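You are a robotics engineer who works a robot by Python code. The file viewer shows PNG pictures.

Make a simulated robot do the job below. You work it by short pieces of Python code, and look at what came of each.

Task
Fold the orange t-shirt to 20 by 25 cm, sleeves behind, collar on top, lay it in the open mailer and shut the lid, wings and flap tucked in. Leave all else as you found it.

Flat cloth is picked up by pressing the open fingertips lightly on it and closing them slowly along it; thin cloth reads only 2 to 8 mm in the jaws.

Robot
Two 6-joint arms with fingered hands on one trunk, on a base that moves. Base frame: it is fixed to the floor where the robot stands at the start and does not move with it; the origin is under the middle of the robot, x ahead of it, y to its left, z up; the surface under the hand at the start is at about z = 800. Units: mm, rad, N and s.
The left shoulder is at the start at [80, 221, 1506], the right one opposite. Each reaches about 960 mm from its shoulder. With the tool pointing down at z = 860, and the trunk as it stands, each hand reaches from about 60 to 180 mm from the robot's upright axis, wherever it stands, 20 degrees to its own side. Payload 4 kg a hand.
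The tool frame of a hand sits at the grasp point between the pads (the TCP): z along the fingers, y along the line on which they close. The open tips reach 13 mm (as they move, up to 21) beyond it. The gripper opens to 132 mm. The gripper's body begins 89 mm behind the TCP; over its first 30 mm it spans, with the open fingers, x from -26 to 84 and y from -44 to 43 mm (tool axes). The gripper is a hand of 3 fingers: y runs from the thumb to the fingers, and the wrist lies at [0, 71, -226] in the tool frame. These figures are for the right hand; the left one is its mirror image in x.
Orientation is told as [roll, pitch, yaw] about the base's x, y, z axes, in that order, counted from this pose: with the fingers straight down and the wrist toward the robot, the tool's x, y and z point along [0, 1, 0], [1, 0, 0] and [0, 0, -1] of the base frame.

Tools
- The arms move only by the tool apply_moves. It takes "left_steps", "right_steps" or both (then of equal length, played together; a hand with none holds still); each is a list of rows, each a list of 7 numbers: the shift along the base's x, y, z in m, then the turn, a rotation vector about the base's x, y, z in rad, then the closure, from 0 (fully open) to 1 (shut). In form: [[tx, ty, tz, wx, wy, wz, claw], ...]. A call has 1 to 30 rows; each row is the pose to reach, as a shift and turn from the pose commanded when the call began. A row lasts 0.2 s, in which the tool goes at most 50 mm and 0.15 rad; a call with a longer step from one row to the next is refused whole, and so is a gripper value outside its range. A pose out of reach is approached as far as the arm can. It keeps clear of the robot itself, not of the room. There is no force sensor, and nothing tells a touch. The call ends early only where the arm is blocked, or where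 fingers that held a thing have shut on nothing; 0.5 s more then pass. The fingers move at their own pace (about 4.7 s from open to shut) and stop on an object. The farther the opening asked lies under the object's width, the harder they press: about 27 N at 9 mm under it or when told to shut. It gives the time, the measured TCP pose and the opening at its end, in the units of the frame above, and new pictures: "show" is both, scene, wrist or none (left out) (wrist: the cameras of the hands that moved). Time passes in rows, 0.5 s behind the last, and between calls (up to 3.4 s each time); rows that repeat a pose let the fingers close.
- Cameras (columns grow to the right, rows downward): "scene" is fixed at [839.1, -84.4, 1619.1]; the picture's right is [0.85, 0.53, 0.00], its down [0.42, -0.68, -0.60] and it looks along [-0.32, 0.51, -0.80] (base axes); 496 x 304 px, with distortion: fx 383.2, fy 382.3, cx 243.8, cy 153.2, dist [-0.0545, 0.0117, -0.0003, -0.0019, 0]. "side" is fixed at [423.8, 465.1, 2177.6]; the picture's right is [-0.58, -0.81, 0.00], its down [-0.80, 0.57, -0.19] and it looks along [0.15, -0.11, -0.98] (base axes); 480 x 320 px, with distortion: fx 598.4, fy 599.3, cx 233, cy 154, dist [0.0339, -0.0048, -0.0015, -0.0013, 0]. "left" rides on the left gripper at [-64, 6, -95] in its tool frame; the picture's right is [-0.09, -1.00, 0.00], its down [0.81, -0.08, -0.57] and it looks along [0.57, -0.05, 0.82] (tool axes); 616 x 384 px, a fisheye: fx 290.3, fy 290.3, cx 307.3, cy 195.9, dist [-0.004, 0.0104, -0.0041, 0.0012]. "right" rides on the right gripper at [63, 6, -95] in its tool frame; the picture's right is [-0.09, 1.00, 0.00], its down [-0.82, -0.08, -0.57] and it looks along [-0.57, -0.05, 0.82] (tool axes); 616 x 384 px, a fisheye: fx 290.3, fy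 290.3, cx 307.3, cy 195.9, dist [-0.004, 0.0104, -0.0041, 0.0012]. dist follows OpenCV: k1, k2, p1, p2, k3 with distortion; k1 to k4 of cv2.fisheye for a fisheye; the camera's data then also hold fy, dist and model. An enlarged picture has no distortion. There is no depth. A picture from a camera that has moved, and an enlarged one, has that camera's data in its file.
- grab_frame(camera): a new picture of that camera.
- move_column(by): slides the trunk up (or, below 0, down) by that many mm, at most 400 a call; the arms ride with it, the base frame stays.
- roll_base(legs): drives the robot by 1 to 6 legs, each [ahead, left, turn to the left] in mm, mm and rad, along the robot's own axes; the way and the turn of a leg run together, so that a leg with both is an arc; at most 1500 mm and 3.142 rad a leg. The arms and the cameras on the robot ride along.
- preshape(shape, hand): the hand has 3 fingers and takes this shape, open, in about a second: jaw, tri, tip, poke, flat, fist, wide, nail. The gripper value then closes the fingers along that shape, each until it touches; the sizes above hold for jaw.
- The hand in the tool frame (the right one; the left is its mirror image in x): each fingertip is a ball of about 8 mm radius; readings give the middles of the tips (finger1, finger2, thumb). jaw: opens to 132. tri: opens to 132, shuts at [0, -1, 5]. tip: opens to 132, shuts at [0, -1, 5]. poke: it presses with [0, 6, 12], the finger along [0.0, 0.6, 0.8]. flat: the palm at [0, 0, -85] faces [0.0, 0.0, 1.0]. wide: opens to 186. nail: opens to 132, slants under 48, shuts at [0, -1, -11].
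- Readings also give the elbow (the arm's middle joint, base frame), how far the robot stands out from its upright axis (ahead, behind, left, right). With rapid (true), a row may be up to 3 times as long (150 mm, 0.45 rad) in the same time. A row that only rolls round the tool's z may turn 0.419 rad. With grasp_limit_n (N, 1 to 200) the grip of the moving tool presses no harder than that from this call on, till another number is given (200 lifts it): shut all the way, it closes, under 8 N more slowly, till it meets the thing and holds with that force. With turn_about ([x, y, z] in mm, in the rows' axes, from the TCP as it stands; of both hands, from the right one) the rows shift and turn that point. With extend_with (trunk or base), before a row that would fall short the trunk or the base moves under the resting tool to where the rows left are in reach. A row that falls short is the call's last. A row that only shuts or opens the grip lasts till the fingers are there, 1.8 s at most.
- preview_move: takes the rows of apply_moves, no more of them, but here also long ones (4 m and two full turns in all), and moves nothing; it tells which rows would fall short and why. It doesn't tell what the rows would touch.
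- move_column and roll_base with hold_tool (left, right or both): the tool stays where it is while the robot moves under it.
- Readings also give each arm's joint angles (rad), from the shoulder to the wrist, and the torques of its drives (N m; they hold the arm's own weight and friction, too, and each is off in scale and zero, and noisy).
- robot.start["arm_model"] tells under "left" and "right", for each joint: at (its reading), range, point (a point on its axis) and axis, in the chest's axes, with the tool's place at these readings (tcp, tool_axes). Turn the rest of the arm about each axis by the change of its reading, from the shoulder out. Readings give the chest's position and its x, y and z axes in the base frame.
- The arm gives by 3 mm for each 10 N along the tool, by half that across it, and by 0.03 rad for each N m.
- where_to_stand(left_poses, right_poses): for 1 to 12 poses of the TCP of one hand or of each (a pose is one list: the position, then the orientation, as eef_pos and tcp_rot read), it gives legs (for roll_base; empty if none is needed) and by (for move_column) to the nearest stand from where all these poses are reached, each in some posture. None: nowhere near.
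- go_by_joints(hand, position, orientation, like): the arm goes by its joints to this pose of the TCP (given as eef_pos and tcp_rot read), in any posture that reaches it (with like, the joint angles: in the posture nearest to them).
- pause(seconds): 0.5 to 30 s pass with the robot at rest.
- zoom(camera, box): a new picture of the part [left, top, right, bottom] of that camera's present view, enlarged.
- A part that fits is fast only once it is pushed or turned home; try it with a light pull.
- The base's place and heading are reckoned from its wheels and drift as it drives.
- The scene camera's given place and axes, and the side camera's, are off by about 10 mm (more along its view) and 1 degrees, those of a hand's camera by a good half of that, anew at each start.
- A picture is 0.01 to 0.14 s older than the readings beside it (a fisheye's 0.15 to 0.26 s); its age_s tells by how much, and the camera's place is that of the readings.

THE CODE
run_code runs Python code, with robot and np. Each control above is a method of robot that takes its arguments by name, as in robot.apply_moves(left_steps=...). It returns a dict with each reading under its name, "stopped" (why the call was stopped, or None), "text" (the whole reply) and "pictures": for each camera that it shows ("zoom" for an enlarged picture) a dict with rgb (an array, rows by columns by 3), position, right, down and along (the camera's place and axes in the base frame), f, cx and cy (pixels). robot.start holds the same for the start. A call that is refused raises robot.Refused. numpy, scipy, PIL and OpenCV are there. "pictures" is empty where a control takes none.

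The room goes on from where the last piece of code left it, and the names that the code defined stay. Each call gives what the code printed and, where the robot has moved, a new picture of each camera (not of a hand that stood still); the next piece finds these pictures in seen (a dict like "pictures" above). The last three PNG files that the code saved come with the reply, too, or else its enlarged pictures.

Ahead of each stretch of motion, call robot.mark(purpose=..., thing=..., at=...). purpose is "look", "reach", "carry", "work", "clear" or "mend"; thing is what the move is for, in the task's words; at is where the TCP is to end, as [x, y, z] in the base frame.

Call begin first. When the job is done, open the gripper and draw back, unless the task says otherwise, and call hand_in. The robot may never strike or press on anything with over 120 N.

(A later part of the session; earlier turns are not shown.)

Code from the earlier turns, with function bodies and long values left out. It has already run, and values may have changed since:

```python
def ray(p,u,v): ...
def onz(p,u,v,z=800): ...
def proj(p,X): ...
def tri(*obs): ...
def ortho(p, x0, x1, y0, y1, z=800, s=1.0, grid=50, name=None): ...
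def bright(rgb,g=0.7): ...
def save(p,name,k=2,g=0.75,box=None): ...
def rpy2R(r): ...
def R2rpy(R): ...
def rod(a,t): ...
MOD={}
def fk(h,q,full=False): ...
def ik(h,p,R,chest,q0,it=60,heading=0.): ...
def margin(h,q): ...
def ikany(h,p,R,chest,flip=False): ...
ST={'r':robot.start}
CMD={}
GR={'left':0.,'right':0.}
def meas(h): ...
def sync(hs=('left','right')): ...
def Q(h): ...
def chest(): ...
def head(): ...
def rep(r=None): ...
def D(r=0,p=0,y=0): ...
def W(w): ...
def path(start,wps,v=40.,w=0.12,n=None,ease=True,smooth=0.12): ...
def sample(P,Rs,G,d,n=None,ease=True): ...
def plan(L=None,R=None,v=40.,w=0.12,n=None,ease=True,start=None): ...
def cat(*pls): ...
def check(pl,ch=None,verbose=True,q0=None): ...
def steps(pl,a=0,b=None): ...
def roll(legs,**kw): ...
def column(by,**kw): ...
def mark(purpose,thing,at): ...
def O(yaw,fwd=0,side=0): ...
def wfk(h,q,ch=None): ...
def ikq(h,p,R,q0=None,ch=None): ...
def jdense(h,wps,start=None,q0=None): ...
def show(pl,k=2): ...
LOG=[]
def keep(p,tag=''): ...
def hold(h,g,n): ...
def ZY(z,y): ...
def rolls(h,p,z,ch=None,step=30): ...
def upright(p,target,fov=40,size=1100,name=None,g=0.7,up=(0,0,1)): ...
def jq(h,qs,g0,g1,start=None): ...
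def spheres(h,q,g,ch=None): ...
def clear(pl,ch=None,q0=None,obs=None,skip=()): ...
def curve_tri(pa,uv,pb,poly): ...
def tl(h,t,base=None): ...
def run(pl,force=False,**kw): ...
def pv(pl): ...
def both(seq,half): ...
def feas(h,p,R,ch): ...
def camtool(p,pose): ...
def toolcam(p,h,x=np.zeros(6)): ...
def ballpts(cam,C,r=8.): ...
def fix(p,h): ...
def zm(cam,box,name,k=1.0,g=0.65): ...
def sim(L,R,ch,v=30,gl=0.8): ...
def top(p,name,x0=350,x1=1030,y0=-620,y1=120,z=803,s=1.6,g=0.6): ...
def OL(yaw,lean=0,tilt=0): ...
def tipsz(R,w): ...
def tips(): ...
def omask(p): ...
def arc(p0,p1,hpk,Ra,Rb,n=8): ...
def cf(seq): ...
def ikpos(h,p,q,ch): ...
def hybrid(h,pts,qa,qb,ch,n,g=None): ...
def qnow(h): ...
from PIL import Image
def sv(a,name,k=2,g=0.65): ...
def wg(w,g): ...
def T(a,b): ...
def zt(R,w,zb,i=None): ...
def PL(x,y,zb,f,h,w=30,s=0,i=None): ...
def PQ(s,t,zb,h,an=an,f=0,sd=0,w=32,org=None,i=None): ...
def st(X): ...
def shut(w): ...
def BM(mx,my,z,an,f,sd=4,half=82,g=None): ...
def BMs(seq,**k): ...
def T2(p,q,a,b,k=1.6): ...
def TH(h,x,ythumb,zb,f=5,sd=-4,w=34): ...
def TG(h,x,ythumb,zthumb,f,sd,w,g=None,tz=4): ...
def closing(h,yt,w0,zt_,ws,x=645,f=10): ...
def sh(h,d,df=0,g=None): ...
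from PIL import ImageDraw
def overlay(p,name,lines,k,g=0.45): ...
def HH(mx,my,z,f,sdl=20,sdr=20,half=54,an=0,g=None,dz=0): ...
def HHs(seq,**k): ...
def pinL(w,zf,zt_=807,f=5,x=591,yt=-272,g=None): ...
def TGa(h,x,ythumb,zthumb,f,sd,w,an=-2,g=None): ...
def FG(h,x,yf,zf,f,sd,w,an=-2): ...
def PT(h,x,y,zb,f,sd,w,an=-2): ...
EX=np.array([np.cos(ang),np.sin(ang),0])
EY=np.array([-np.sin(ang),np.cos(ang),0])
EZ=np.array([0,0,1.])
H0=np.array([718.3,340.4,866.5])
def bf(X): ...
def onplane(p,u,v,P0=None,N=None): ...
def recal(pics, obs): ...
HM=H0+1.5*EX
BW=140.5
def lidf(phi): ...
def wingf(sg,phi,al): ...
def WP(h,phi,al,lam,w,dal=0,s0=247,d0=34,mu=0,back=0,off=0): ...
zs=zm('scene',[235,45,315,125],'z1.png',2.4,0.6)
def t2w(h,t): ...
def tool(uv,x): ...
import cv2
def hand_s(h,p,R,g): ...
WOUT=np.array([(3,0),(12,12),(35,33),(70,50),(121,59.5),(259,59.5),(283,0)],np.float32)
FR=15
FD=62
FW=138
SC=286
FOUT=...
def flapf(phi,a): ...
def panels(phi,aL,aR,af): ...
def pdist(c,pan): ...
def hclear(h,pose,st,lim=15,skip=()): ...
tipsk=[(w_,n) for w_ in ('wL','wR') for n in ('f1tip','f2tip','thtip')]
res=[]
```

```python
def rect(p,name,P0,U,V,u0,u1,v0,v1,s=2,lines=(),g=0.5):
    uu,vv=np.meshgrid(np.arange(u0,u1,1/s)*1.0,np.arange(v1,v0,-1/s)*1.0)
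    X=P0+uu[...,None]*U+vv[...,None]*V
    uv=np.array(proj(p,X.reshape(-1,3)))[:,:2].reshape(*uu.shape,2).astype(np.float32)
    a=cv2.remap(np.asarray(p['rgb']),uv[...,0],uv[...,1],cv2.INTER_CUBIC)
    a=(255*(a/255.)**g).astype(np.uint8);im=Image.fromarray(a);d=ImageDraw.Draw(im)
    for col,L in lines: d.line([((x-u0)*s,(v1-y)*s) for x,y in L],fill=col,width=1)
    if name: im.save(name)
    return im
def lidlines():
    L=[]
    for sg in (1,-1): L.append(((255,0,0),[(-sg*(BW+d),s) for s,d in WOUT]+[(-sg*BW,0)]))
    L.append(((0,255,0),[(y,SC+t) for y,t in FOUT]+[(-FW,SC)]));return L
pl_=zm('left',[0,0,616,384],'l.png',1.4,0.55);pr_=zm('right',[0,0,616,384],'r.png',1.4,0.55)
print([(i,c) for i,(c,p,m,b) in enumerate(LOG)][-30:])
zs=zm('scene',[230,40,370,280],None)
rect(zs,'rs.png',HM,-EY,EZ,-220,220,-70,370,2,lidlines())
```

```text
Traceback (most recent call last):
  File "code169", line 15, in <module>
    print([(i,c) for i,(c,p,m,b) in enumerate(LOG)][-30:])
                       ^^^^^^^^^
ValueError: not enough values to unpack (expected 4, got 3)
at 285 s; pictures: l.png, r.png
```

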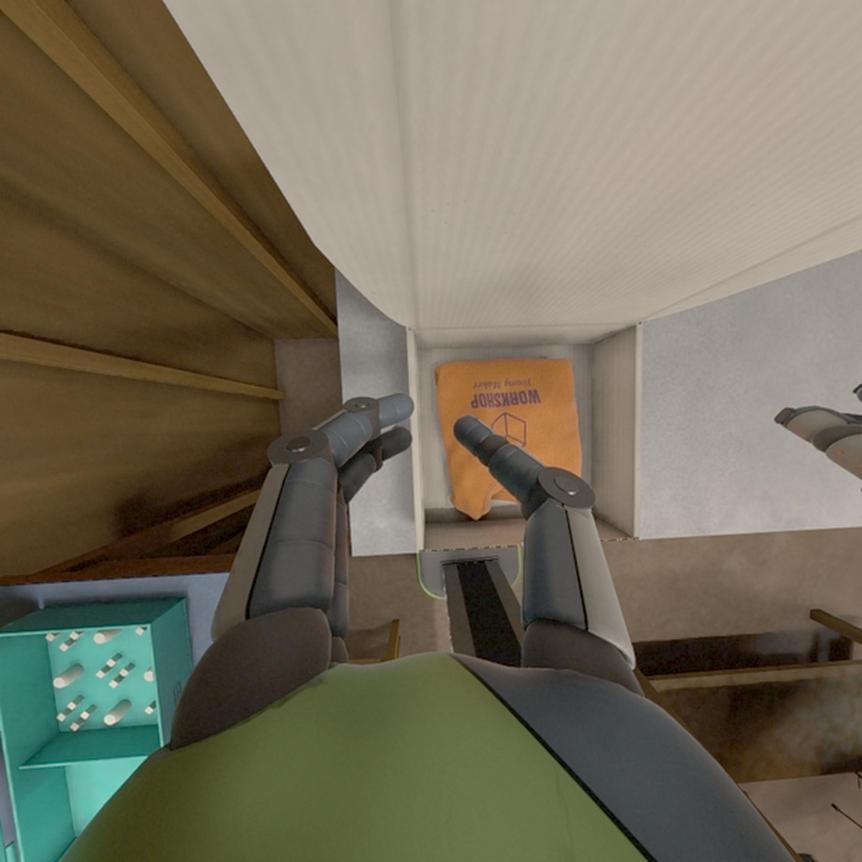

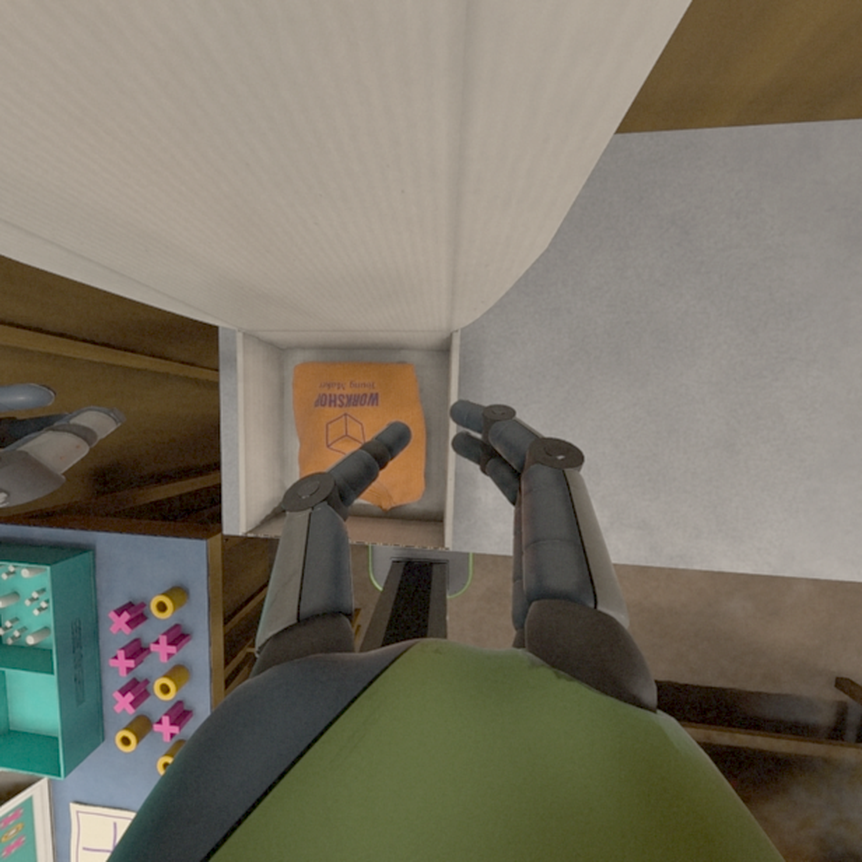

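```python
a=rect(pl_,None,H0,-EY,EZ,-220,-100,-20,200,4,lidlines(),0.6);b=rect(pr_,None,H0,-EY,EZ,100,220,-20,200,4,lidlines(),0.6)
im=Image.new('RGB',(a.width*2,a.height));im.paste(a,(0,0));im.paste(b,(a.width,0));im.save('rw.png')
zs=zm('scene',[230,40,370,280],None)
rect(zs,'rs.png',HM,-EY,EZ,-220,220,-70,370,2,lidlines())
zd=zm('side',[90,25,290,175],None)
rect(zd,'rd.png',H0,-EY,EZ,-220,220,-70,370,2,lidlines())
```

```text
at 285 s; pictures: rw.png, rs.png, rd.png
```

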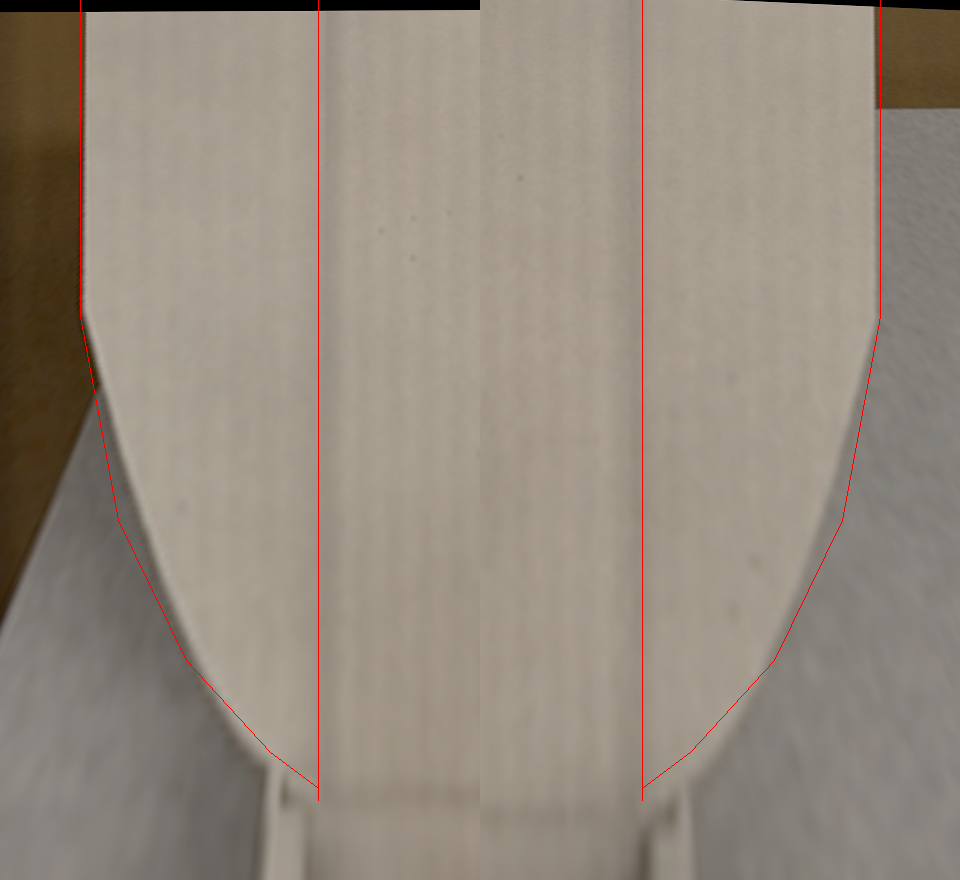

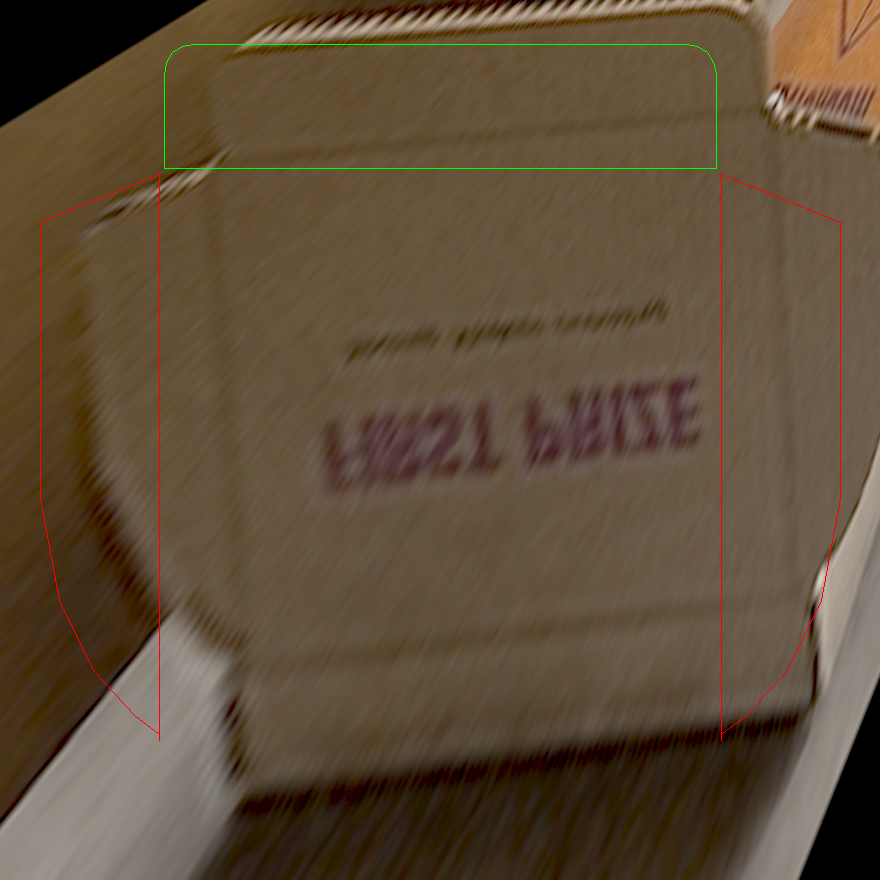

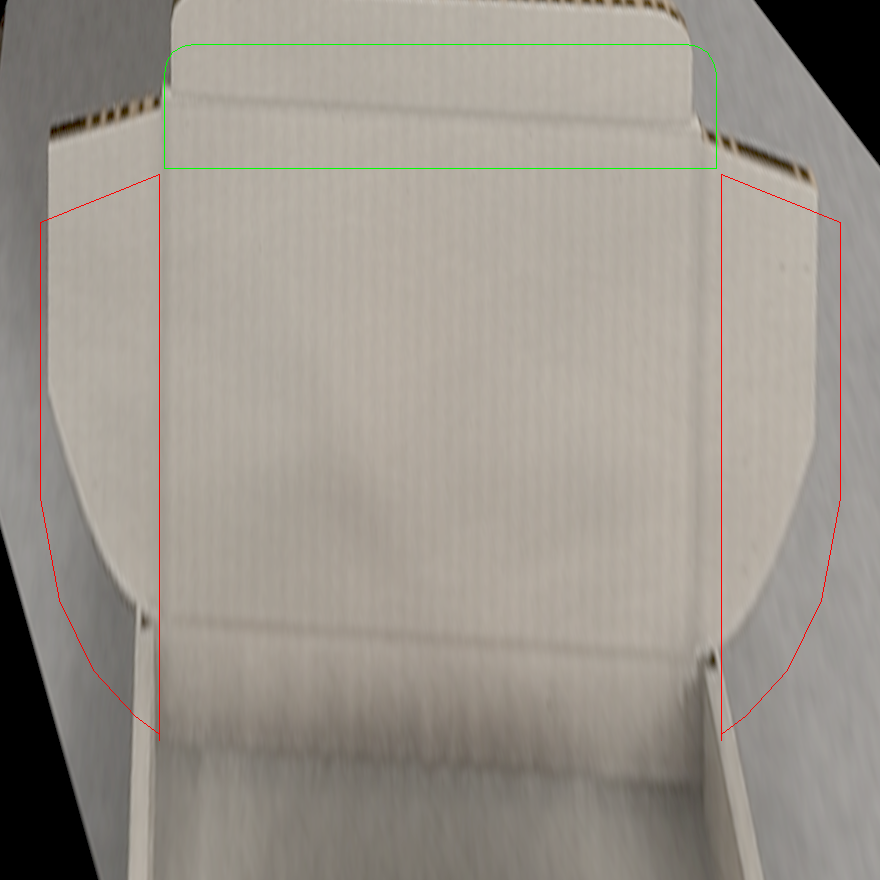

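```python
WOUT=np.array([(1,0)]+[(s,58.5*np.sqrt(s/122)) for s in (3,8,15,30,50,70,95,122)]+[(259,58.5),(283,0)],np.float32);FR=20;FW=137
FOUT=np.array([(-FW,0)]+[(-FW+FR-FR*np.cos(a),FD-FR+FR*np.sin(a)) for a in np.linspace(0,np.pi/2,5)]+[(FW-FR+FR*np.sin(a),FD-FR+FR*np.cos(a)) for a in np.linspace(0,np.pi/2,5)]+[(FW,0)],np.float32)
def seqik(h,wps,ch,q0,v=40,w=0.2):
    rows=sample(*path(wps[0],wps[1:],v,w),ease=False);rows=[wps[0]]+rows
    q=q0;mm=9;mq5=9;mj=0;at=None
    for i,(p,R,g) in enumerate(rows):
        q2,e=ik(h,p,R,np.array(ch,float),q,heading=head())
        if e>3e-3: return ('bad',i,len(rows)),q
        if i: mj=max(mj,np.abs(q2-q).max())
        q=q2
        if margin(h,q).min()<mm: mm=margin(h,q).min();at=(i,int(margin(h,q).argmin()))
        mq5=min(mq5,abs(q[4]))
    return (round(float(mm),2),at,len(rows),'q5min %.2f dq %.2f'%(mq5,mj)),q
def seqL(phiE=65): 
    return [WP('left',0,0,30,24,s0=240,d0=38,back=60),WP('left',0,0,30,5,s0=240,d0=38),WP('left',0,45,30,5,s0=240,d0=38),WP('left',4,100,30,5,s0=240,d0=38),WP('left',35,98,30,5,s0=215,d0=41,mu=6),WP('left',phiE,95,30,5,s0=190,d0=44,mu=12)]
def seqR(phiE=65): 
    return [WP('right',0,0,30,24,s0=240,d0=38,back=60),WP('right',0,0,30,5,s0=240,d0=38),WP('right',0,45,30,5,s0=240,d0=38),WP('right',4,100,30,5,s0=240,d0=38),WP('right',35,98,25,5,s0=240,d0=38),WP('right',phiE,95,20,5,s0=240,d0=38)]
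np.set_printoptions(precision=2,suppress=True)
for bx in (-40,-90,-140,-190):
  for dz in (-60,0,60,135):
    ch=chest()+[bx-30.1,0,dz]
    print(bx,dz,seqik('left',seqL(),ch,Q('left'))[0],seqik('right',seqR(),ch,Q('right'))[0])
print(MOD['left']['lo'],MOD['left']['hi'])
```

```text
-40 -60 ('bad', 0, 18) ('bad', 0, 18)
-40 0 ('bad', 0, 18) ('bad', 0, 18)
-40 60 ('bad', 0, 18) ('bad', 0, 18)
-40 135 ('bad', 0, 18) ('bad', 0, 18)
-90 -60 ('bad', 0, 18) ('bad', 0, 18)
-90 0 ('bad', 0, 18) ('bad', 0, 18)
-90 60 ('bad', 0, 18) ('bad', 0, 18)
-90 135 ('bad', 17, 18) (0.04, (0, 4), 18, 'q5min 0.53 dq 0.61')
-140 -60 ('bad', 0, 18) ('bad', 0, 18)
-140 0 ('bad', 1, 18) ('bad', 0, 18)
-140 60 ('bad', 1, 18) ('bad', 1, 18)
-140 135 ('bad', 0, 18) ('bad', 1, 18)
-190 -60 ('bad', 0, 18) ('bad', 0, 18)
-190 0 ('bad', 0, 18) ('bad', 0, 18)
-190 60 ('bad', 0, 18) ('bad', 0, 18)
-190 135 ('bad', 0, 18) ('bad', 0, 18)
[-1.87 -1.15  0.03 -2.86 -2.01 -3.  ] [1.87 2.16 2.57 2.86 2.01 3.  ]
at 285 s; pictures: none, as the robot has not moved
```

```python
def fz(h,po,ch,qs=None):
    best=None
    for q0 in qs or ([0,0.3,1.4,0,-1.6,0],[0,0.3,1.4,0.8,-1.4,1.4],[0,0,2,1.2,-1.0,1.0],[0,0.3,1.4,-0.8,-1.4,-1.4]):
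        q,e=ik(h,po[0],po[1],np.array(ch,float),q0,heading=head())
        if e<2e-3 and q[4]<0 and (best is None or margin(h,q).min()>margin(h,best).min()): best=q
    return best
def fm(h,po,ch):
    q=fz(h,po,ch);return '  -  ' if q is None else '%.2f%d'%(margin(h,q).min(),margin(h,q).argmin())
tests={'pre':WP('left',0,0,32,24,s0=247,d0=34,back=45),'start':WP('left',0,0,32,5,s0=247,d0=34),'start240':WP('left',0,0,32,5,s0=240,d0=38),'startmu':WP('left',0,0,32,5,s0=225,d0=40,mu=12),'end':WP('left',65,95,30,5,s0=190,d0=44,mu=12),'end0':WP('left',65,95,30,5,s0=190,d0=44,mu=0),'end26':WP('left',65,95,26,5,s0=180,d0=44,mu=16)}
for k,po in tests.items():
    print(k,po[0]);
    for dz in (140,100,60,0,-60): print('  dz',dz,[fm('left',po,chest()+[bx-30.1,0,dz]) for bx in (-20,-60,-90,-120,-150,-180)])
```

```text
pre [ 697.95  515.43 1155.05]
  dz 140 ['  -  ', '0.044', '0.134', '0.294', '  -  ', '  -  ']
  dz 100 ['  -  ', '  -  ', '0.034', '0.164', '  -  ', '  -  ']
  dz 60 ['  -  ', '  -  ', '  -  ', '0.064', '0.272', '  -  ']
  dz 0 ['  -  ', '  -  ', '  -  ', '  -  ', '0.114', '  -  ']
  dz -60 ['  -  ', '  -  ', '  -  ', '  -  ', '0.004', '  -  ']
start [ 721.79  514.87 1116.89]
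  dz 140 ['0.094', '0.224', '0.404', '  -  ', '  -  ', '  -  ']
  dz 100 ['  -  ', '0.114', '0.244', '  -  ', '  -  ', '  -  ']
  dz 60 ['  -  ', '0.014', '0.124', '0.182', '  -  ', '  -  ']
  dz 0 ['  -  ', '  -  ', '  -  ', '0.154', '  -  ', '  -  ']
  dz -60 ['  -  ', '  -  ', '  -  ', '0.024', '  -  ', '  -  ']
start240 [ 721.89  518.87 1109.89]
  dz 140 ['0.114', '0.244', '0.372', '  -  ', '  -  ', '  -  ']
  dz 100 ['0.014', '0.134', '0.264', '  -  ', '  -  ', '  -  ']
  dz 60 ['  -  ', '0.024', '0.144', '  -  ', '  -  ', '  -  ']
  dz 0 ['  -  ', '  -  ', '  -  ', '0.174', '  -  ', '  -  ']
  dz -60 ['  -  ', '  -  ', '  -  ', '0.034', '  -  ', '  -  ']
startmu [ 722.    521.69 1094.82]
  dz 140 ['0.164', '0.314', '  -  ', '  -  ', '  -  ', '  -  ']
  dz 100 ['0.054', '0.184', '0.364', '  -  ', '  -  ', '  -  ']
  dz 60 ['  -  ', '0.074', '0.204', '  -  ', '  -  ', '  -  ']
  dz 0 ['  -  ', '  -  ', '0.044', '0.242', '  -  ', '  -  ']
  dz -60 ['  -  ', '  -  ', '  -  ', '0.094', '  -  ', '  -  ']
end [528.47 482.41 906.73]
  dz 140 ['  -  ', '  -  ', '  -  ', '  -  ', '  -  ', '  -  ']
  dz 100 ['0.382', '  -  ', '  -  ', '  -  ', '  -  ', '  -  ']
  dz 60 ['0.674', '0.684', '0.512', '  -  ', '  -  ', '  -  ']
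  dz 0 ['0.744', '0.774', '0.784', '0.784', '0.752', '0.532']
  dz -60 ['0.794', '0.824', '0.844', '0.854', '0.864', '0.864']
end0 [528.37 481.58 906.72]
  dz 140 ['  -  ', '  -  ', '  -  ', '  -  ', '  -  ', '  -  ']
  dz 100 ['0.552', '  -  ', '  -  ', '  -  ', '  -  ', '  -  ']
  dz 60 ['0.653', '0.633', '0.623', '0.452', '  -  ', '  -  ']
  dz 0 ['0.763', '0.753', '0.753', '0.743', '0.723', '0.693']
  dz -60 ['0.861', '0.893', '0.893', '0.883', '0.873', '0.853']
end26 [537.59 482.46 902.78]
  dz 140 ['  -  ', '  -  ', '  -  ', '  -  ', '  -  ', '  -  ']
  dz 100 ['0.412', '  -  ', '  -  ', '  -  ', '  -  ', '  -  ']
  dz 60 ['0.644', '0.654', '0.502', '  -  ', '  -  ', '  -  ']
  dz 0 ['0.694', '0.714', '0.734', '0.734', '0.722', '0.472']
  dz -60 ['0.724', '0.754', '0.764', '0.784', '0.794', '0.794']
at 285 s; pictures: none, as the robot has not moved
```

```python
S0,D0=238,38
def seqL(phiE=65,lam0=32): 
    return [WP('left',0,0,lam0,24,s0=S0,d0=D0+52),WP('left',0,0,lam0,5,s0=S0,d0=D0),WP('left',0,45,lam0,5,s0=S0,d0=D0),WP('left',4,100,lam0,5,s0=S0,d0=D0),WP('left',20,98,31,5,s0=226,d0=40,mu=3),WP('left',35,98,30,5,s0=215,d0=41,mu=6),WP('left',50,98,30,5,s0=202,d0=43,mu=9),WP('left',phiE,95,30,5,s0=190,d0=44,mu=12)]
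def seqR(phiE=65,lam0=32): 
    return [WP('right',0,0,lam0,24,s0=S0,d0=D0+52),WP('right',0,0,lam0,5,s0=S0,d0=D0),WP('right',0,45,lam0,5,s0=S0,d0=D0),WP('right',4,100,lam0,5,s0=S0,d0=D0)]+[WP('right',ph,97,lam0-(ph-4)*0.1,5,s0=S0,d0=D0) for ph in (20,35,50,phiE)]
def sq(h,wps,ch):
    q=fz(h,wps[0],ch)
    return None if q is None else seqik(h,wps,ch,q)[0]
for bx,dz in [(-80,75),(-90,60),(-95,55),(-100,50),(-105,40),(-110,25),(-115,10),(-120,0)]:
    ch=chest()+[bx-30.1,0,dz]
    print(bx,dz,sq('left',seqL(),ch),sq('right',seqR(),ch))
```

```text
-80 75 (0.12, (3, 4), 18, 'q5min 0.96 dq 0.73') (0.09, (0, 4), 18, 'q5min 0.51 dq 0.65')
-90 60 (0.12, (3, 4), 18, 'q5min 0.97 dq 0.57') (0.09, (0, 4), 18, 'q5min 0.52 dq 0.66')
-95 55 (0.13, (3, 4), 18, 'q5min 0.97 dq 0.55') (0.1, (0, 4), 18, 'q5min 0.53 dq 0.66')
-100 50 (0.14, (3, 4), 18, 'q5min 0.97 dq 0.53') (0.11, (0, 4), 18, 'q5min 0.53 dq 0.66')
-105 40 (0.14, (3, 4), 18, 'q5min 0.98 dq 0.49') (0.1, (0, 4), 18, 'q5min 0.54 dq 0.66')
-110 25 (0.13, (3, 4), 18, 'q5min 0.98 dq 0.47') (0.09, (0, 4), 18, 'q5min 0.54 dq 0.66')
-115 10 (0.11, (3, 4), 18, 'q5min 0.98 dq 0.46') (0.08, (0, 4), 18, 'q5min 0.53 dq 0.65')
-120 0 (0.12, (4, 4), 18, 'q5min 0.98 dq 0.46') (0.08, (0, 4), 18, 'q5min 0.53 dq 0.64')
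at 285 s; pictures: none, as the robot has not moved
```

```python
print([ (k,ST['r'][k]) for k in ST['r'] if 'stand' in k or 'out' in k or 'ahead' in k])
print(ST['r']['text'][-900:])
def FPo(phi,a,fwd,w=43,t=40,y=30,gap=0):
    es,en=lidf(phi);ef,nf=flapf(phi,a);R=rod([0,0,1],np.radians(-1.35))@O(0,fwd)
    th=HM+SC*es+y*EY+t*ef-(9.5+gap)*nf
    return (th-R@np.array([0,-(w/2+8.5),4.5]),R,W(w))
def FTo(phi,fwd,w=43,s=251,y=30,gap=0):
    es,en=lidf(phi);R=rod([0,0,1],np.radians(-1.35))@O(0,fwd)
    f=HM+s*es+y*EY-(9.5+gap)*en
    return (f-R@np.array([0,(w/2+8),4.5]),R,W(w))
for bx,dz in [(-100,50),(-120,0)]:
    ch=chest()+[bx-30.1,0,dz]
    wp=[FPo(65,0,30,t=45,gap=15),FPo(65,0,30,t=45),FPo(65,55,30,t=42),FPo(65,105,30,t=38),FPo(80,105,45,t=38),FTo(90,15)]
    print(bx,dz,sq('right',wp,ch),[fm('right',po,ch) for po in wp])
for a in (0,30,55,80,105):
    po=FPo(65,a,30,t=45-a/15);print(a,po[0],hclear('right',po,(65,93,93,a),skip=[('flap','thtip')]))
p=robot.grab_frame(camera='right')['pictures']['right'];sv(p['rgb'],'r.png',1.8,0.5)
p=robot.grab_frame(camera='left')['pictures']['left'];sv(p['rgb'],'l.png',1.8,0.5)
```

```text
[("left joints allow a turn about the tool's z of", [0.524, -1.396]), ("right joints allow a turn about the tool's z of", [1.222, -0.698]), ('stands out', [600.0, 290.0, 300.0, 300.0])]
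oint angles: [0.03, 0.059, 0.0, 2.007, 0.768, -1.632, 1.4]
left_joint torques: [-0.1, 9.73, 1.47, 6.38, 0.45, 0.31, -0.08]
left_elbow: [170.0, 543.0, 1073.0]
right_eef_pos: [589.9, 216.7, 1009.9]
right_tcp_rot: [0.562, 0.014, -1.485]
right_grip_width: 22.8
right_shape: jaw
right_fingertips: [[12.9, 19.8, 6.0], [-12.1, 20.3, 6.3], [0.7, -20.5, 4.1]]
right_joint angles: [-0.086, 0.017, 0.0, 2.051, 0.709, -1.511, 1.538]
right_joint torques: [0.04, 9.46, 0.64, 8.58, 0.28, 0.49, -0.17]
right_elbow: [157.0, 104.0, 1071.0]
left joints allow a turn about the tool's z of: [0.524, -1.396]
right joints allow a turn about the tool's z of: [1.222, -0.698]
trunk travel left (down, up): [-698.0, 142.0]
robot x, y, heading: [30.1, 321.4, 0.007]
stands out: [600.0, 290.0, 300.0, 300.0]
chest position: [33.9, 319.9, 1445.1]
chest axes: [[1.0, 0.0074, -0.002], [-0.0074, 1.0, -0.0001], [0.002, 0.0001, 1.0]]
-100 50 None ['  -  ', '  -  ', '  -  ', '0.074', '0.464', '0.174']
-120 0 None ['  -  ', '  -  ', '  -  ', '  -  ', '0.344', '0.044']
0 [ 448.34  376.77 1033.89] {'flap': (1.1, 'thd')}
30 [ 441.45  376.93 1011.98] {'flap': (4.8, 'thd')}
55 [444.56 376.86 993.83] {'lid': (10.8, 'f1tip'), 'flap': (6.8, 'thd')}
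80 [454.57 376.62 979.22] {'lid': (1.8, 'f1tip'), 'flap': (7.4, 'thd')}
105 [469.15 376.28 970.49] {'lid': (0.1, 'f2tip'), 'flap': (6.6, 'thd')}
at 285 s; pictures: r.png, l.png
```

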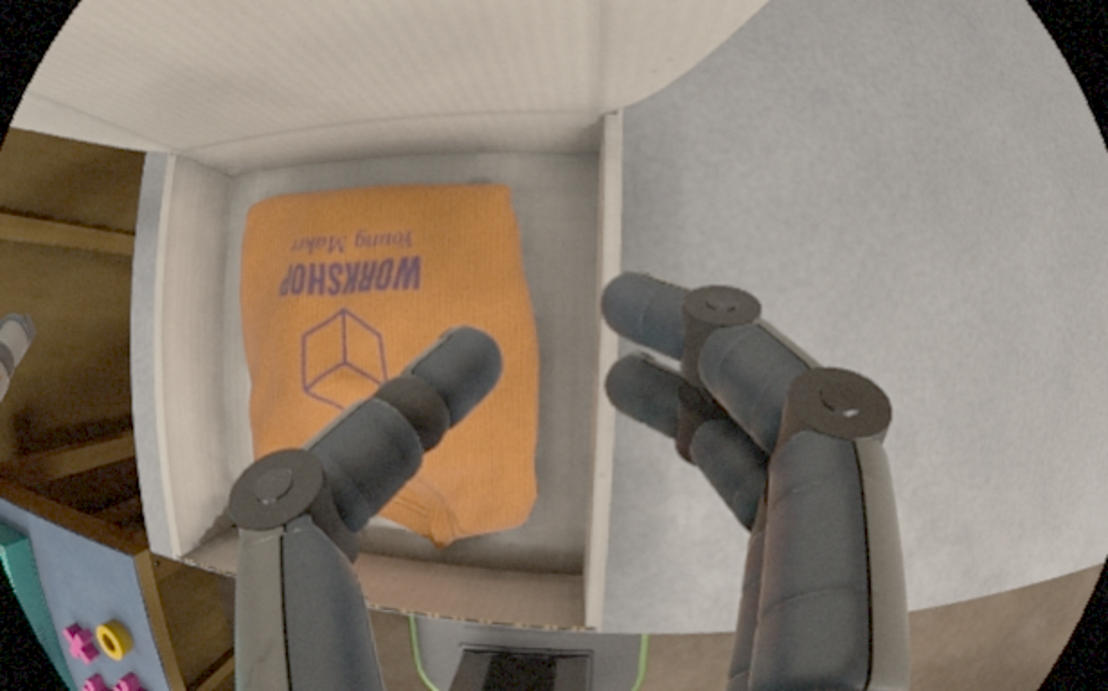

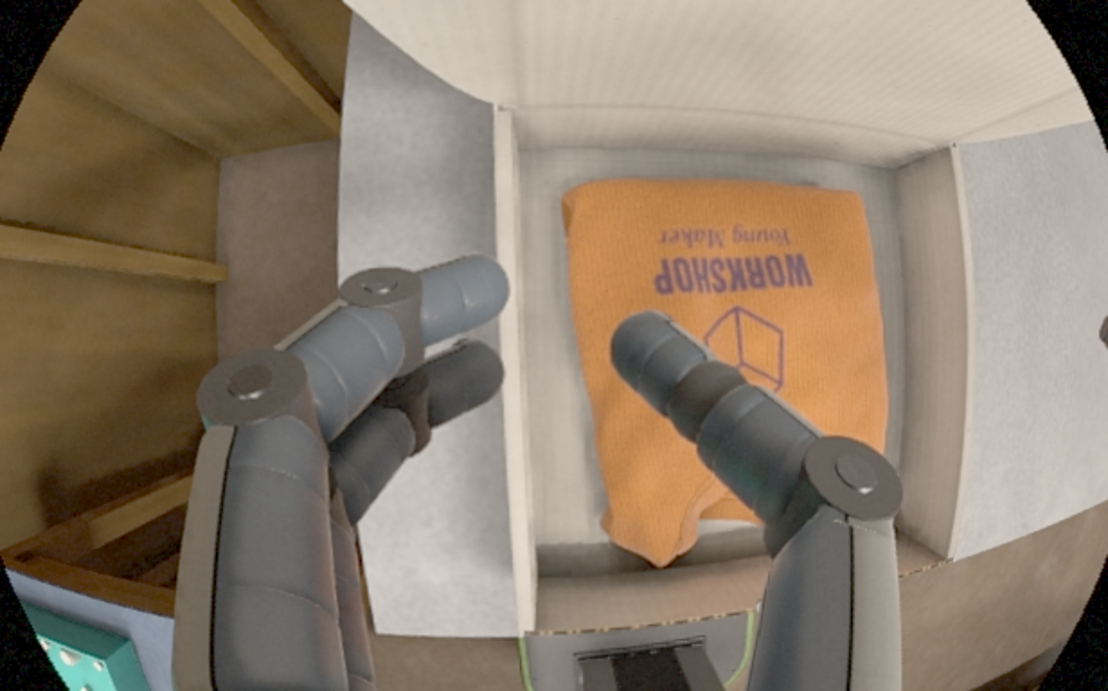

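```python
rep()
def FPo(phi,a,fwd,w=43,t=40,y=30,gap=0,yaw=0,side=0):
    es,en=lidf(phi);ef,nf=flapf(phi,a);R=rod([0,0,1],np.radians(-1.35))@O(yaw,fwd,side)
    th=HM+SC*es+y*EY+t*ef-(9.5+gap)*nf
    return (th-R@np.array([0,-(w/2+8.5),4.5]),R,W(w))
def FTo(phi,fwd,w=43,s=251,y=30,gap=0,yaw=0,side=0):
    es,en=lidf(phi);R=rod([0,0,1],np.radians(-1.35))@O(yaw,fwd,side)
    f=HM+s*es+y*EY-(9.5+gap)*en
    return (f-R@np.array([0,(w/2+8),4.5]),R,W(w))
for bx,dz in [(-100,50),(-120,0)]:
  ch=chest()+[bx-30.1,0,dz]
  for fwd,yaw,side in [(40,0,0),(45,0,0),(50,0,0),(40,-20,0),(40,-35,0),(40,0,15),(40,0,-15)]:
    k=dict(yaw=yaw,side=side,w=36)
    wp=[FPo(65,0,fwd,t=50,gap=15,**k),FPo(65,0,fwd,t=50,**k),FPo(65,55,fwd,t=44,**k),FPo(65,105,fwd,t=38,**k),FPo(80,105,fwd+10,t=38,**k),FTo(90,25,s=262,**k)]
    print(bx,dz,fwd,yaw,side,[fm('right',po,ch) for po in wp])
```

```text
t 285.3 stopped None base [30.1, 321.4, 0.007] chest [33.9, 319.9, 1445.1]
  left [599.9, 471.5, 1009.5] [-32.2   -1.09  81.59] w 23.8 q [0.03, 0.06, 0.0, 2.01, 0.77, -1.63, 1.4] cmd [ 600.  470. 1010.]
  right [589.9, 216.7, 1009.9] [ 32.2    0.8  -85.08] w 22.8 q [-0.09, 0.02, 0.0, 2.05, 0.71, -1.51, 1.54] cmd [ 590.  215. 1010.]
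-100 50 40 0 0 ['  -  ', '  -  ', '0.114', '0.194', '0.554', '0.274']
-100 50 45 0 0 ['0.034', '0.064', '0.184', '0.274', '0.634', '0.274']
-100 50 50 0 0 ['0.114', '0.144', '0.264', '0.344', '0.714', '0.274']
-100 50 40 -20 0 ['0.114', '0.144', '0.264', '0.334', '0.714', '0.404']
-100 50 40 -35 0 ['0.254', '0.294', '0.404', '0.474', '0.864', '0.534']
-100 50 40 0 15 ['0.104', '0.134', '0.254', '0.324', '0.714', '0.364']
-100 50 40 0 -15 ['  -  ', '  -  ', '0.004', '0.104', '0.414', '0.214']
-120 0 40 0 0 ['  -  ', '  -  ', '  -  ', '0.084', '0.424', '0.144']
-120 0 45 0 0 ['  -  ', '  -  ', '0.064', '0.154', '0.504', '0.144']
-120 0 50 0 0 ['  -  ', '0.024', '0.144', '0.224', '0.584', '0.144']
-120 0 40 -20 0 ['  -  ', '0.024', '0.134', '0.214', '0.574', '0.284']
-120 0 40 -35 0 ['0.134', '0.164', '0.274', '0.344', '0.724', '0.414']
-120 0 40 0 15 ['  -  ', '0.014', '0.124', '0.204', '0.574', '0.234']
-120 0 40 0 -15 ['  -  ', '  -  ', '  -  ', '  -  ', '0.294', '0.084']
at 285 s; pictures: none, as the robot has not moved
```

```python
L=[((255,0,0),[(-260,20,0),(-400,20,0),(-400,620,0),(-260,620,0),(-260,20,0)])]
pl0=zm('left',[0,0,616,384],None);pr0=zm('right',[0,0,616,384],None)
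overlay(pl0,'l.png',L,1.4,0.45);overlay(pr0,'r.png',L,1.4,0.45)
ps=zm('scene',[0,0,496,304],None);overlay(ps,'s.png',L,2,0.45)
# reference pictures for the drift of the base
BOXL=[230,30,560,370];BOXR=[60,30,390,370]
refL=zm('left',BOXL,None);refR=zm('right',BOXR,None)
pL,RL=meas('left');pR,RR_=meas('right')
print(fm('left',(pL,RL),chest()+[-127,0,0]),fm('right',(pR,RR_),chest()+[-127,0,0]))
```

```text
0.474 0.564
at 285 s; pictures: l.png, r.png, s.png
```

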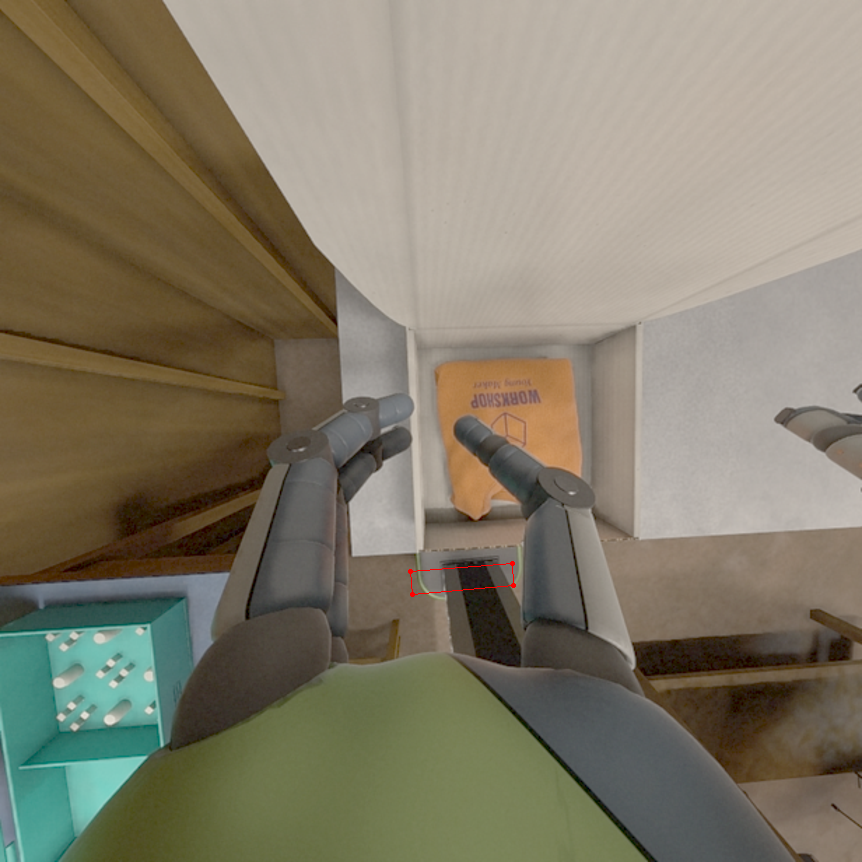

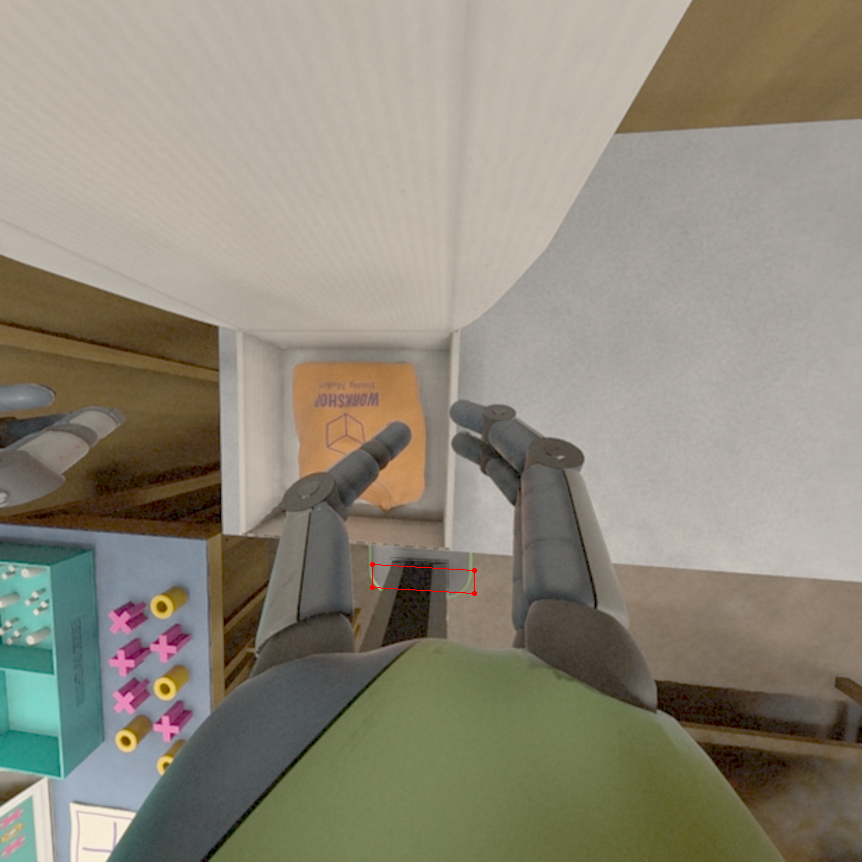

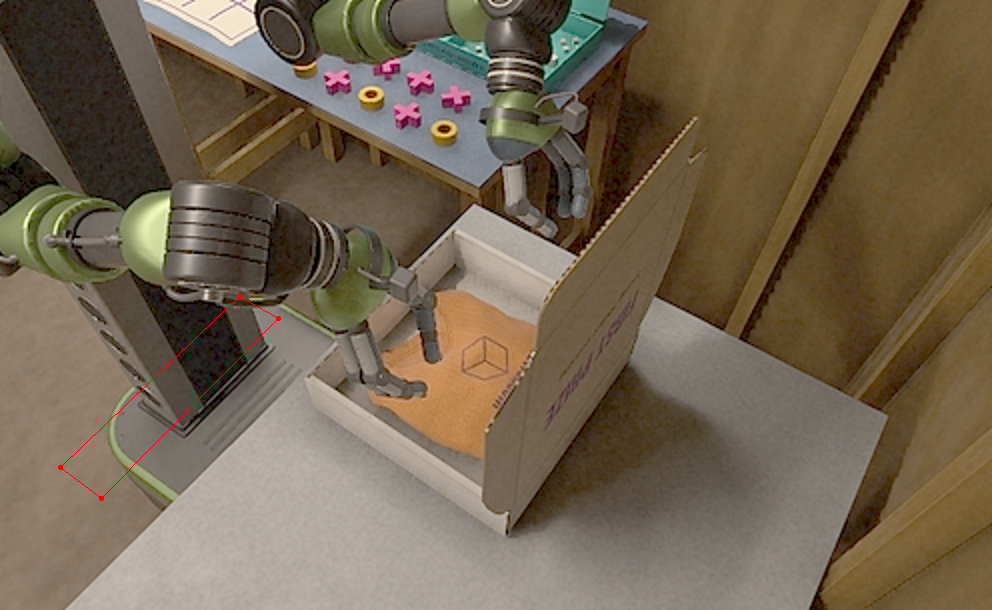

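```python
mark('reach','the lid\'s wings',[722,520,1105])
r=roll([[-127,0,0]],hold_tool='both')
print(r['text'][:300])
newL=zm('left',BOXL,None);newR=zm('right',BOXR,None)
def match(a,b,mask=None):
    A=cv2.cvtColor(np.asarray(a['rgb']),cv2.COLOR_RGB2GRAY);B=cv2.cvtColor(np.asarray(b['rgb']),cv2.COLOR_RGB2GRAY)
    return A,B
def pair(a,b,name,z,x0,x1,y0,y1,s=3):
    ims=[rect(p,None,np.array([0,0,z]),np.array([0,-1.,0]),np.array([1.,0,0]),-y1,-y0,x0,x1,s) for p in (a,b)]
    im=Image.new('RGB',(ims[0].width*2,ims[0].height));im.paste(ims[0],(0,0));im.paste(ims[1],(ims[0].width,0));im.save(name);return ims
iL=pair(refL,newL,'pL.png',866.5,410,740,380,520);iR=pair(refR,newR,'pR.png',866.5,410,740,170,310)
```

```text
t 288.5 stopped None base [-97.0, 320.7, 0.006] chest [-91.0, 318.7, 1445.1]
  left [600.6, 471.3, 1009.7] [-32.2  -1.2  81.7] w 23.8 q [0.02, 0.38, 0.0, 1.58, 0.76, -1.54, 1.33] cmd [ 600.6  471.3 1009.7]
  right [590.9, 216.9, 1009.4] [ 32.2    0.8  -85.08] w 22.8 q [-0.06, 0.33, 0.0, 1.64, 0.72, -1.45, 1.46] cmd [ 590.9  216.9 1009.4]
clock: 288.5
left_eef_pos: [600.6, 471.3, 1009.7]
left_tcp_rot: [-0.562, -0.021, 1.426]
left_grip_width: 23.8
left_shape: jaw
left_fingertips: [[-11.7, 19.5, 5.2], [11.8, 20.1, 6.2], [0.3, -20.4, 3.8]]
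left_joint angles: [0.021, 0.379, 0.0, 1.578, 0.763, -1.545, 1.328]
left_joint torques: [-0.13, 15
at 289 s; pictures: scene, side, pL.png, pR.png
```

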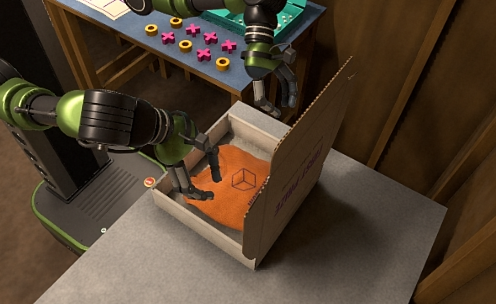

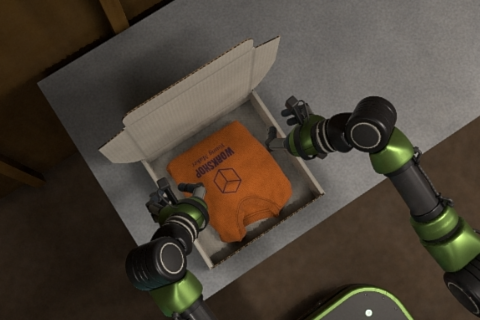

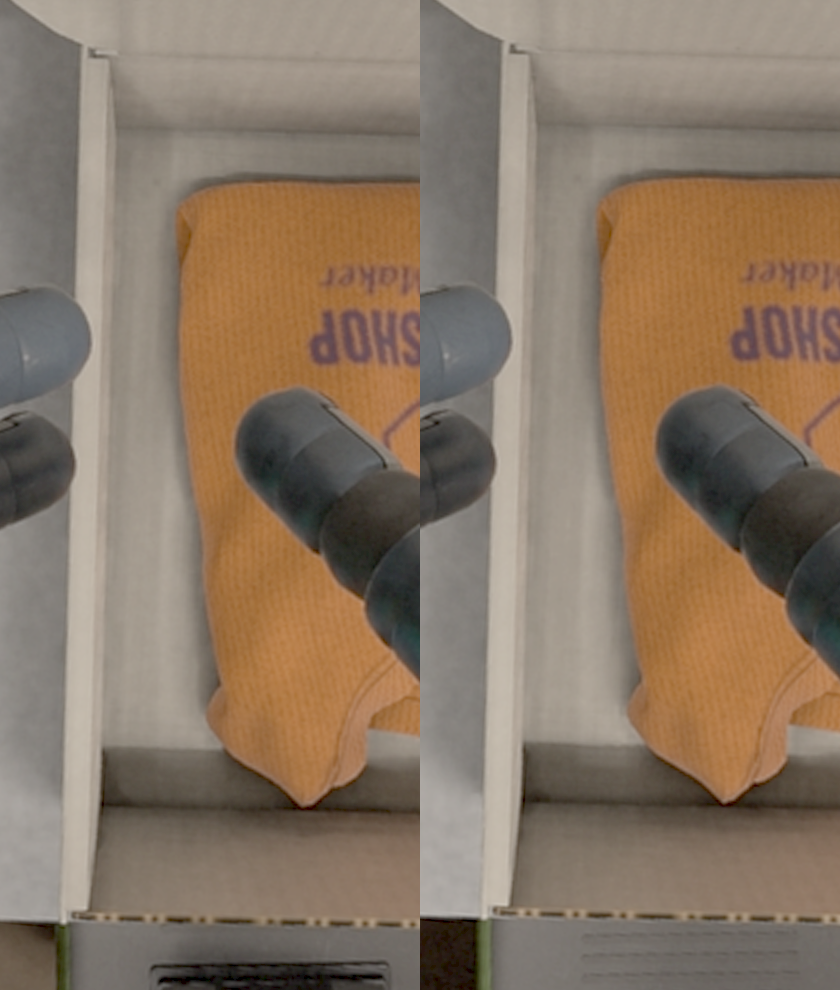

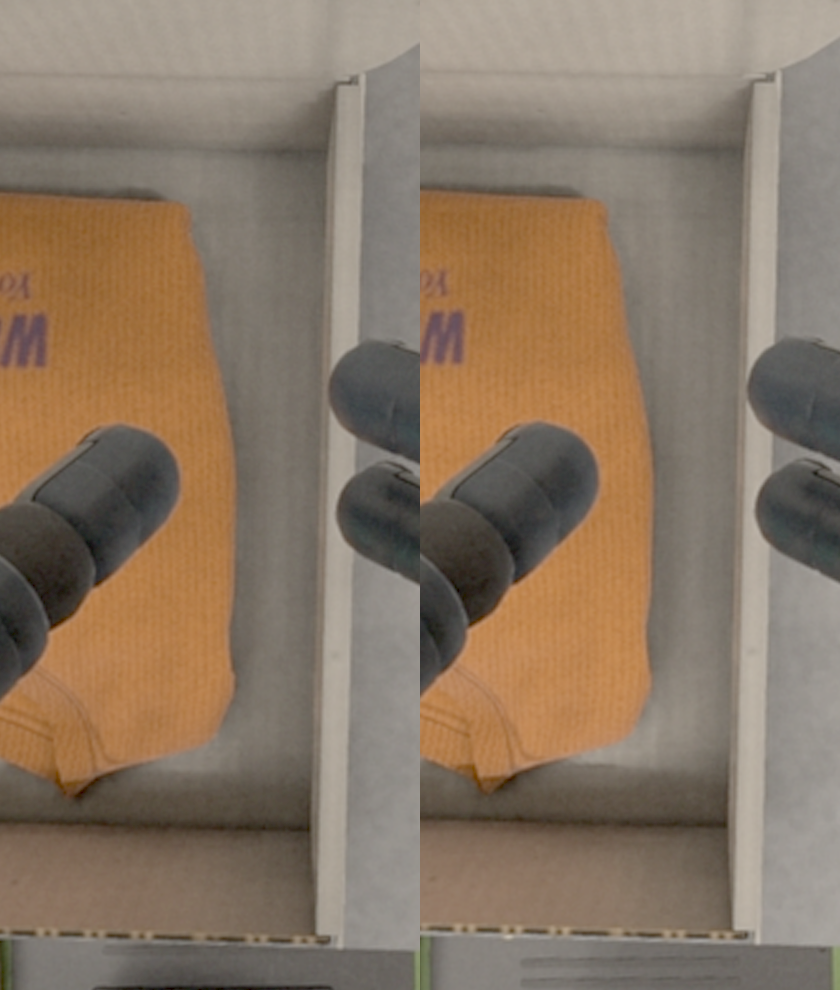

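```python
H0=H0+np.array([1.1,0.2,0]);HM=H0+1.5*EX
S0,D0=228,39
up=np.array([0,0,55.]);ch=chest()+up
st={h:[(CMD[h][0]+up,CMD[h][1],GR[h])] for h in CMD}
def appr(h):
    sg=1 if h=='left' else -1
    B=WP(h,0,0,32,30,s0=S0,d0=D0+54,off=-3)
    A=(HM-62*EX+sg*212*EY+(S0-4)*EZ,O(sg*30,32),W(28))
    return [A,B]
pl=plan(L=appr('left'),R=appr('right'),v=28,w=0.13,start=st)
q0={h:ik(h,*st[h][0][:2],ch,Q(h),heading=head())[0] for h in st}
check(pl,ch=ch,q0=q0)
for h in pl:
    print(h,[hclear(h,po,(0,0,0,0),lim=30) for po in pl[h]])
clear(pl,ch=ch,q0=q0,skip=('tip','fing','cam','palm'))
print(sq('left',seqL(),ch),sq('right',seqR(),ch))
```

```text
left 14 rows bad [] min margin 0.05 (8, 4) max dq 0.13 q [0.05, 1.03, 0.62, -0.01, -1.78, -0.08]
right 14 rows bad [] min margin 0.04 (8, 4) max dq 0.13 q [-0.01, 0.94, 0.78, 0.0, -1.87, 0.04]
left [{}, {}, {}, {}, {}, {}, {}, {}, {'wL': (28.3, 'f1tip')}, {'wL': (16.6, 'f1tip')}, {'wL': (9.9, 'f1tip')}, {'wL': (12.0, 'f1d')}, {'wL': (17.2, 'f1d')}, {'wL': (20.4, 'f1d')}]
right [{}, {}, {}, {}, {}, {}, {}, {}, {'wR': (27.9, 'f1tip')}, {'wR': (16.2, 'f1tip')}, {'wR': (9.4, 'f1tip')}, {'wR': (11.8, 'f1d')}, {'wR': (17.1, 'f1d')}, {'wR': (20.4, 'f1d')}]
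clear {('left', 'lid'): (24, 13, 'flange'), ('right', 'lid'): (34, 13, 'flange')} arms (155, 0, 'fing', 'fing')
(0.16, (3, 4), 18, 'q5min 0.97 dq 0.55') (0.13, (0, 4), 18, 'q5min 0.53 dq 0.67')
at 289 s; pictures: none, as the robot has not moved
```

```python
def appr(h):
    sg=1 if h=='left' else -1
    B=WP(h,0,0,32,30,s0=S0,d0=D0+52,off=-3)
    A0=(HM-88*EX+sg*198*EY+(S0-16)*EZ,O(sg*48,36),W(26))
    A=(HM-46*EX+sg*230*EY+(S0-8)*EZ,O(sg*22,37),W(28))
    return [A0,A,B]
pl=plan(L=appr('left'),R=appr('right'),v=28,w=0.13,start=st)
ok=check(pl,ch=ch,q0=q0)
print([min([v[0] for v in hclear(h,po,(0,0,0,0),lim=60).values()]+[60]) for h in pl for po in pl[h]])
mark('reach','the lid\'s wings',appr('left')[-1][0])
column(55)
pl=plan(L=appr('left'),R=appr('right'),v=28,w=0.13)
check(pl);print(robot.preview_move(**steps(pl))['text'])
run(pl,grasp_limit_n=200)
pl1=zm('left',[0,0,616,384],'l.png',1.4,0.55);pr1=zm('right',[0,0,616,384],'r.png',1.4,0.55)
```

```text
left 14 rows bad [] min margin 0.12 (8, 4) max dq 0.15 q [0.05, 1.02, 0.62, -0.01, -1.78, -0.08]
right 14 rows bad [] min margin 0.09 (10, 4) max dq 0.13 q [-0.02, 0.94, 0.78, 0.0, -1.87, 0.05]
[60, 60, 60, 60, 60, 59.4, 49.2, 39.1, 31.3, 25.6, 17.0, 14.6, 16.6, 19.0, 60, 60, 60, 60, 60, 59.1, 48.7, 38.6, 30.7, 24.9, 16.4, 14.3, 16.5, 19.0]
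t 289.9 stopped None base [-96.9, 320.7, 0.006] chest [-90.5, 318.7, 1499.6]
  left [601.2, 471.0, 1064.3] [-32.2  -1.2  81.7] w 23.8 q [0.02, 0.38, 0.0, 1.58, 0.76, -1.54, 1.33] cmd [ 601.2  471.  1064.3]
  right [591.4, 217.0, 1063.5] [ 32.2    0.8  -85.08] w 22.8 q [-0.06, 0.33, 0.0, 1.64, 0.72, -1.45, 1.46] cmd [ 591.4  217.  1063.5]
left 14 rows bad [] min margin 0.11 (8, 4) max dq 0.15 q [0.05, 1.02, 0.63, -0.01, -1.79, -0.08]
right 14 rows bad [] min margin 0.09 (10, 4) max dq 0.13 q [-0.02, 0.94, 0.79, 0.0, -1.87, 0.05]
every row is in reach
left fingertips at the last pose, as now bent (base frame): [[745.0, 560.0, 1105.0], [746.0, 584.0, 1104.0], [710.0, 573.0, 1084.0]]
right fingertips at the last pose, as now bent (base frame): [[735.0, 120.0, 1105.0], [735.0, 96.0, 1105.0], [699.0, 109.0, 1085.0]]
t 294.1 stopped None base [-97.0, 320.7, 0.006] chest [-88.9, 318.7, 1499.6]
  left [725.8, 572.2, 1099.0] [ -0.11 -31.97  -1.32] w 28.7 q [0.04, 0.99, 0.0, 0.71, -0.01, -1.83, -0.08] cmd [ 727.23  571.98 1097.89]
  right [715.3, 108.6, 1099.0] [  0.   -32.03  -1.38] w 27.4 q [-0.01, 0.92, 0.0, 0.85, 0.01, -1.9, 0.04] cmd [ 716.33  109.11 1097.89]
at 294 s; pictures: scene, right, left, side, l.png, r.png
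```

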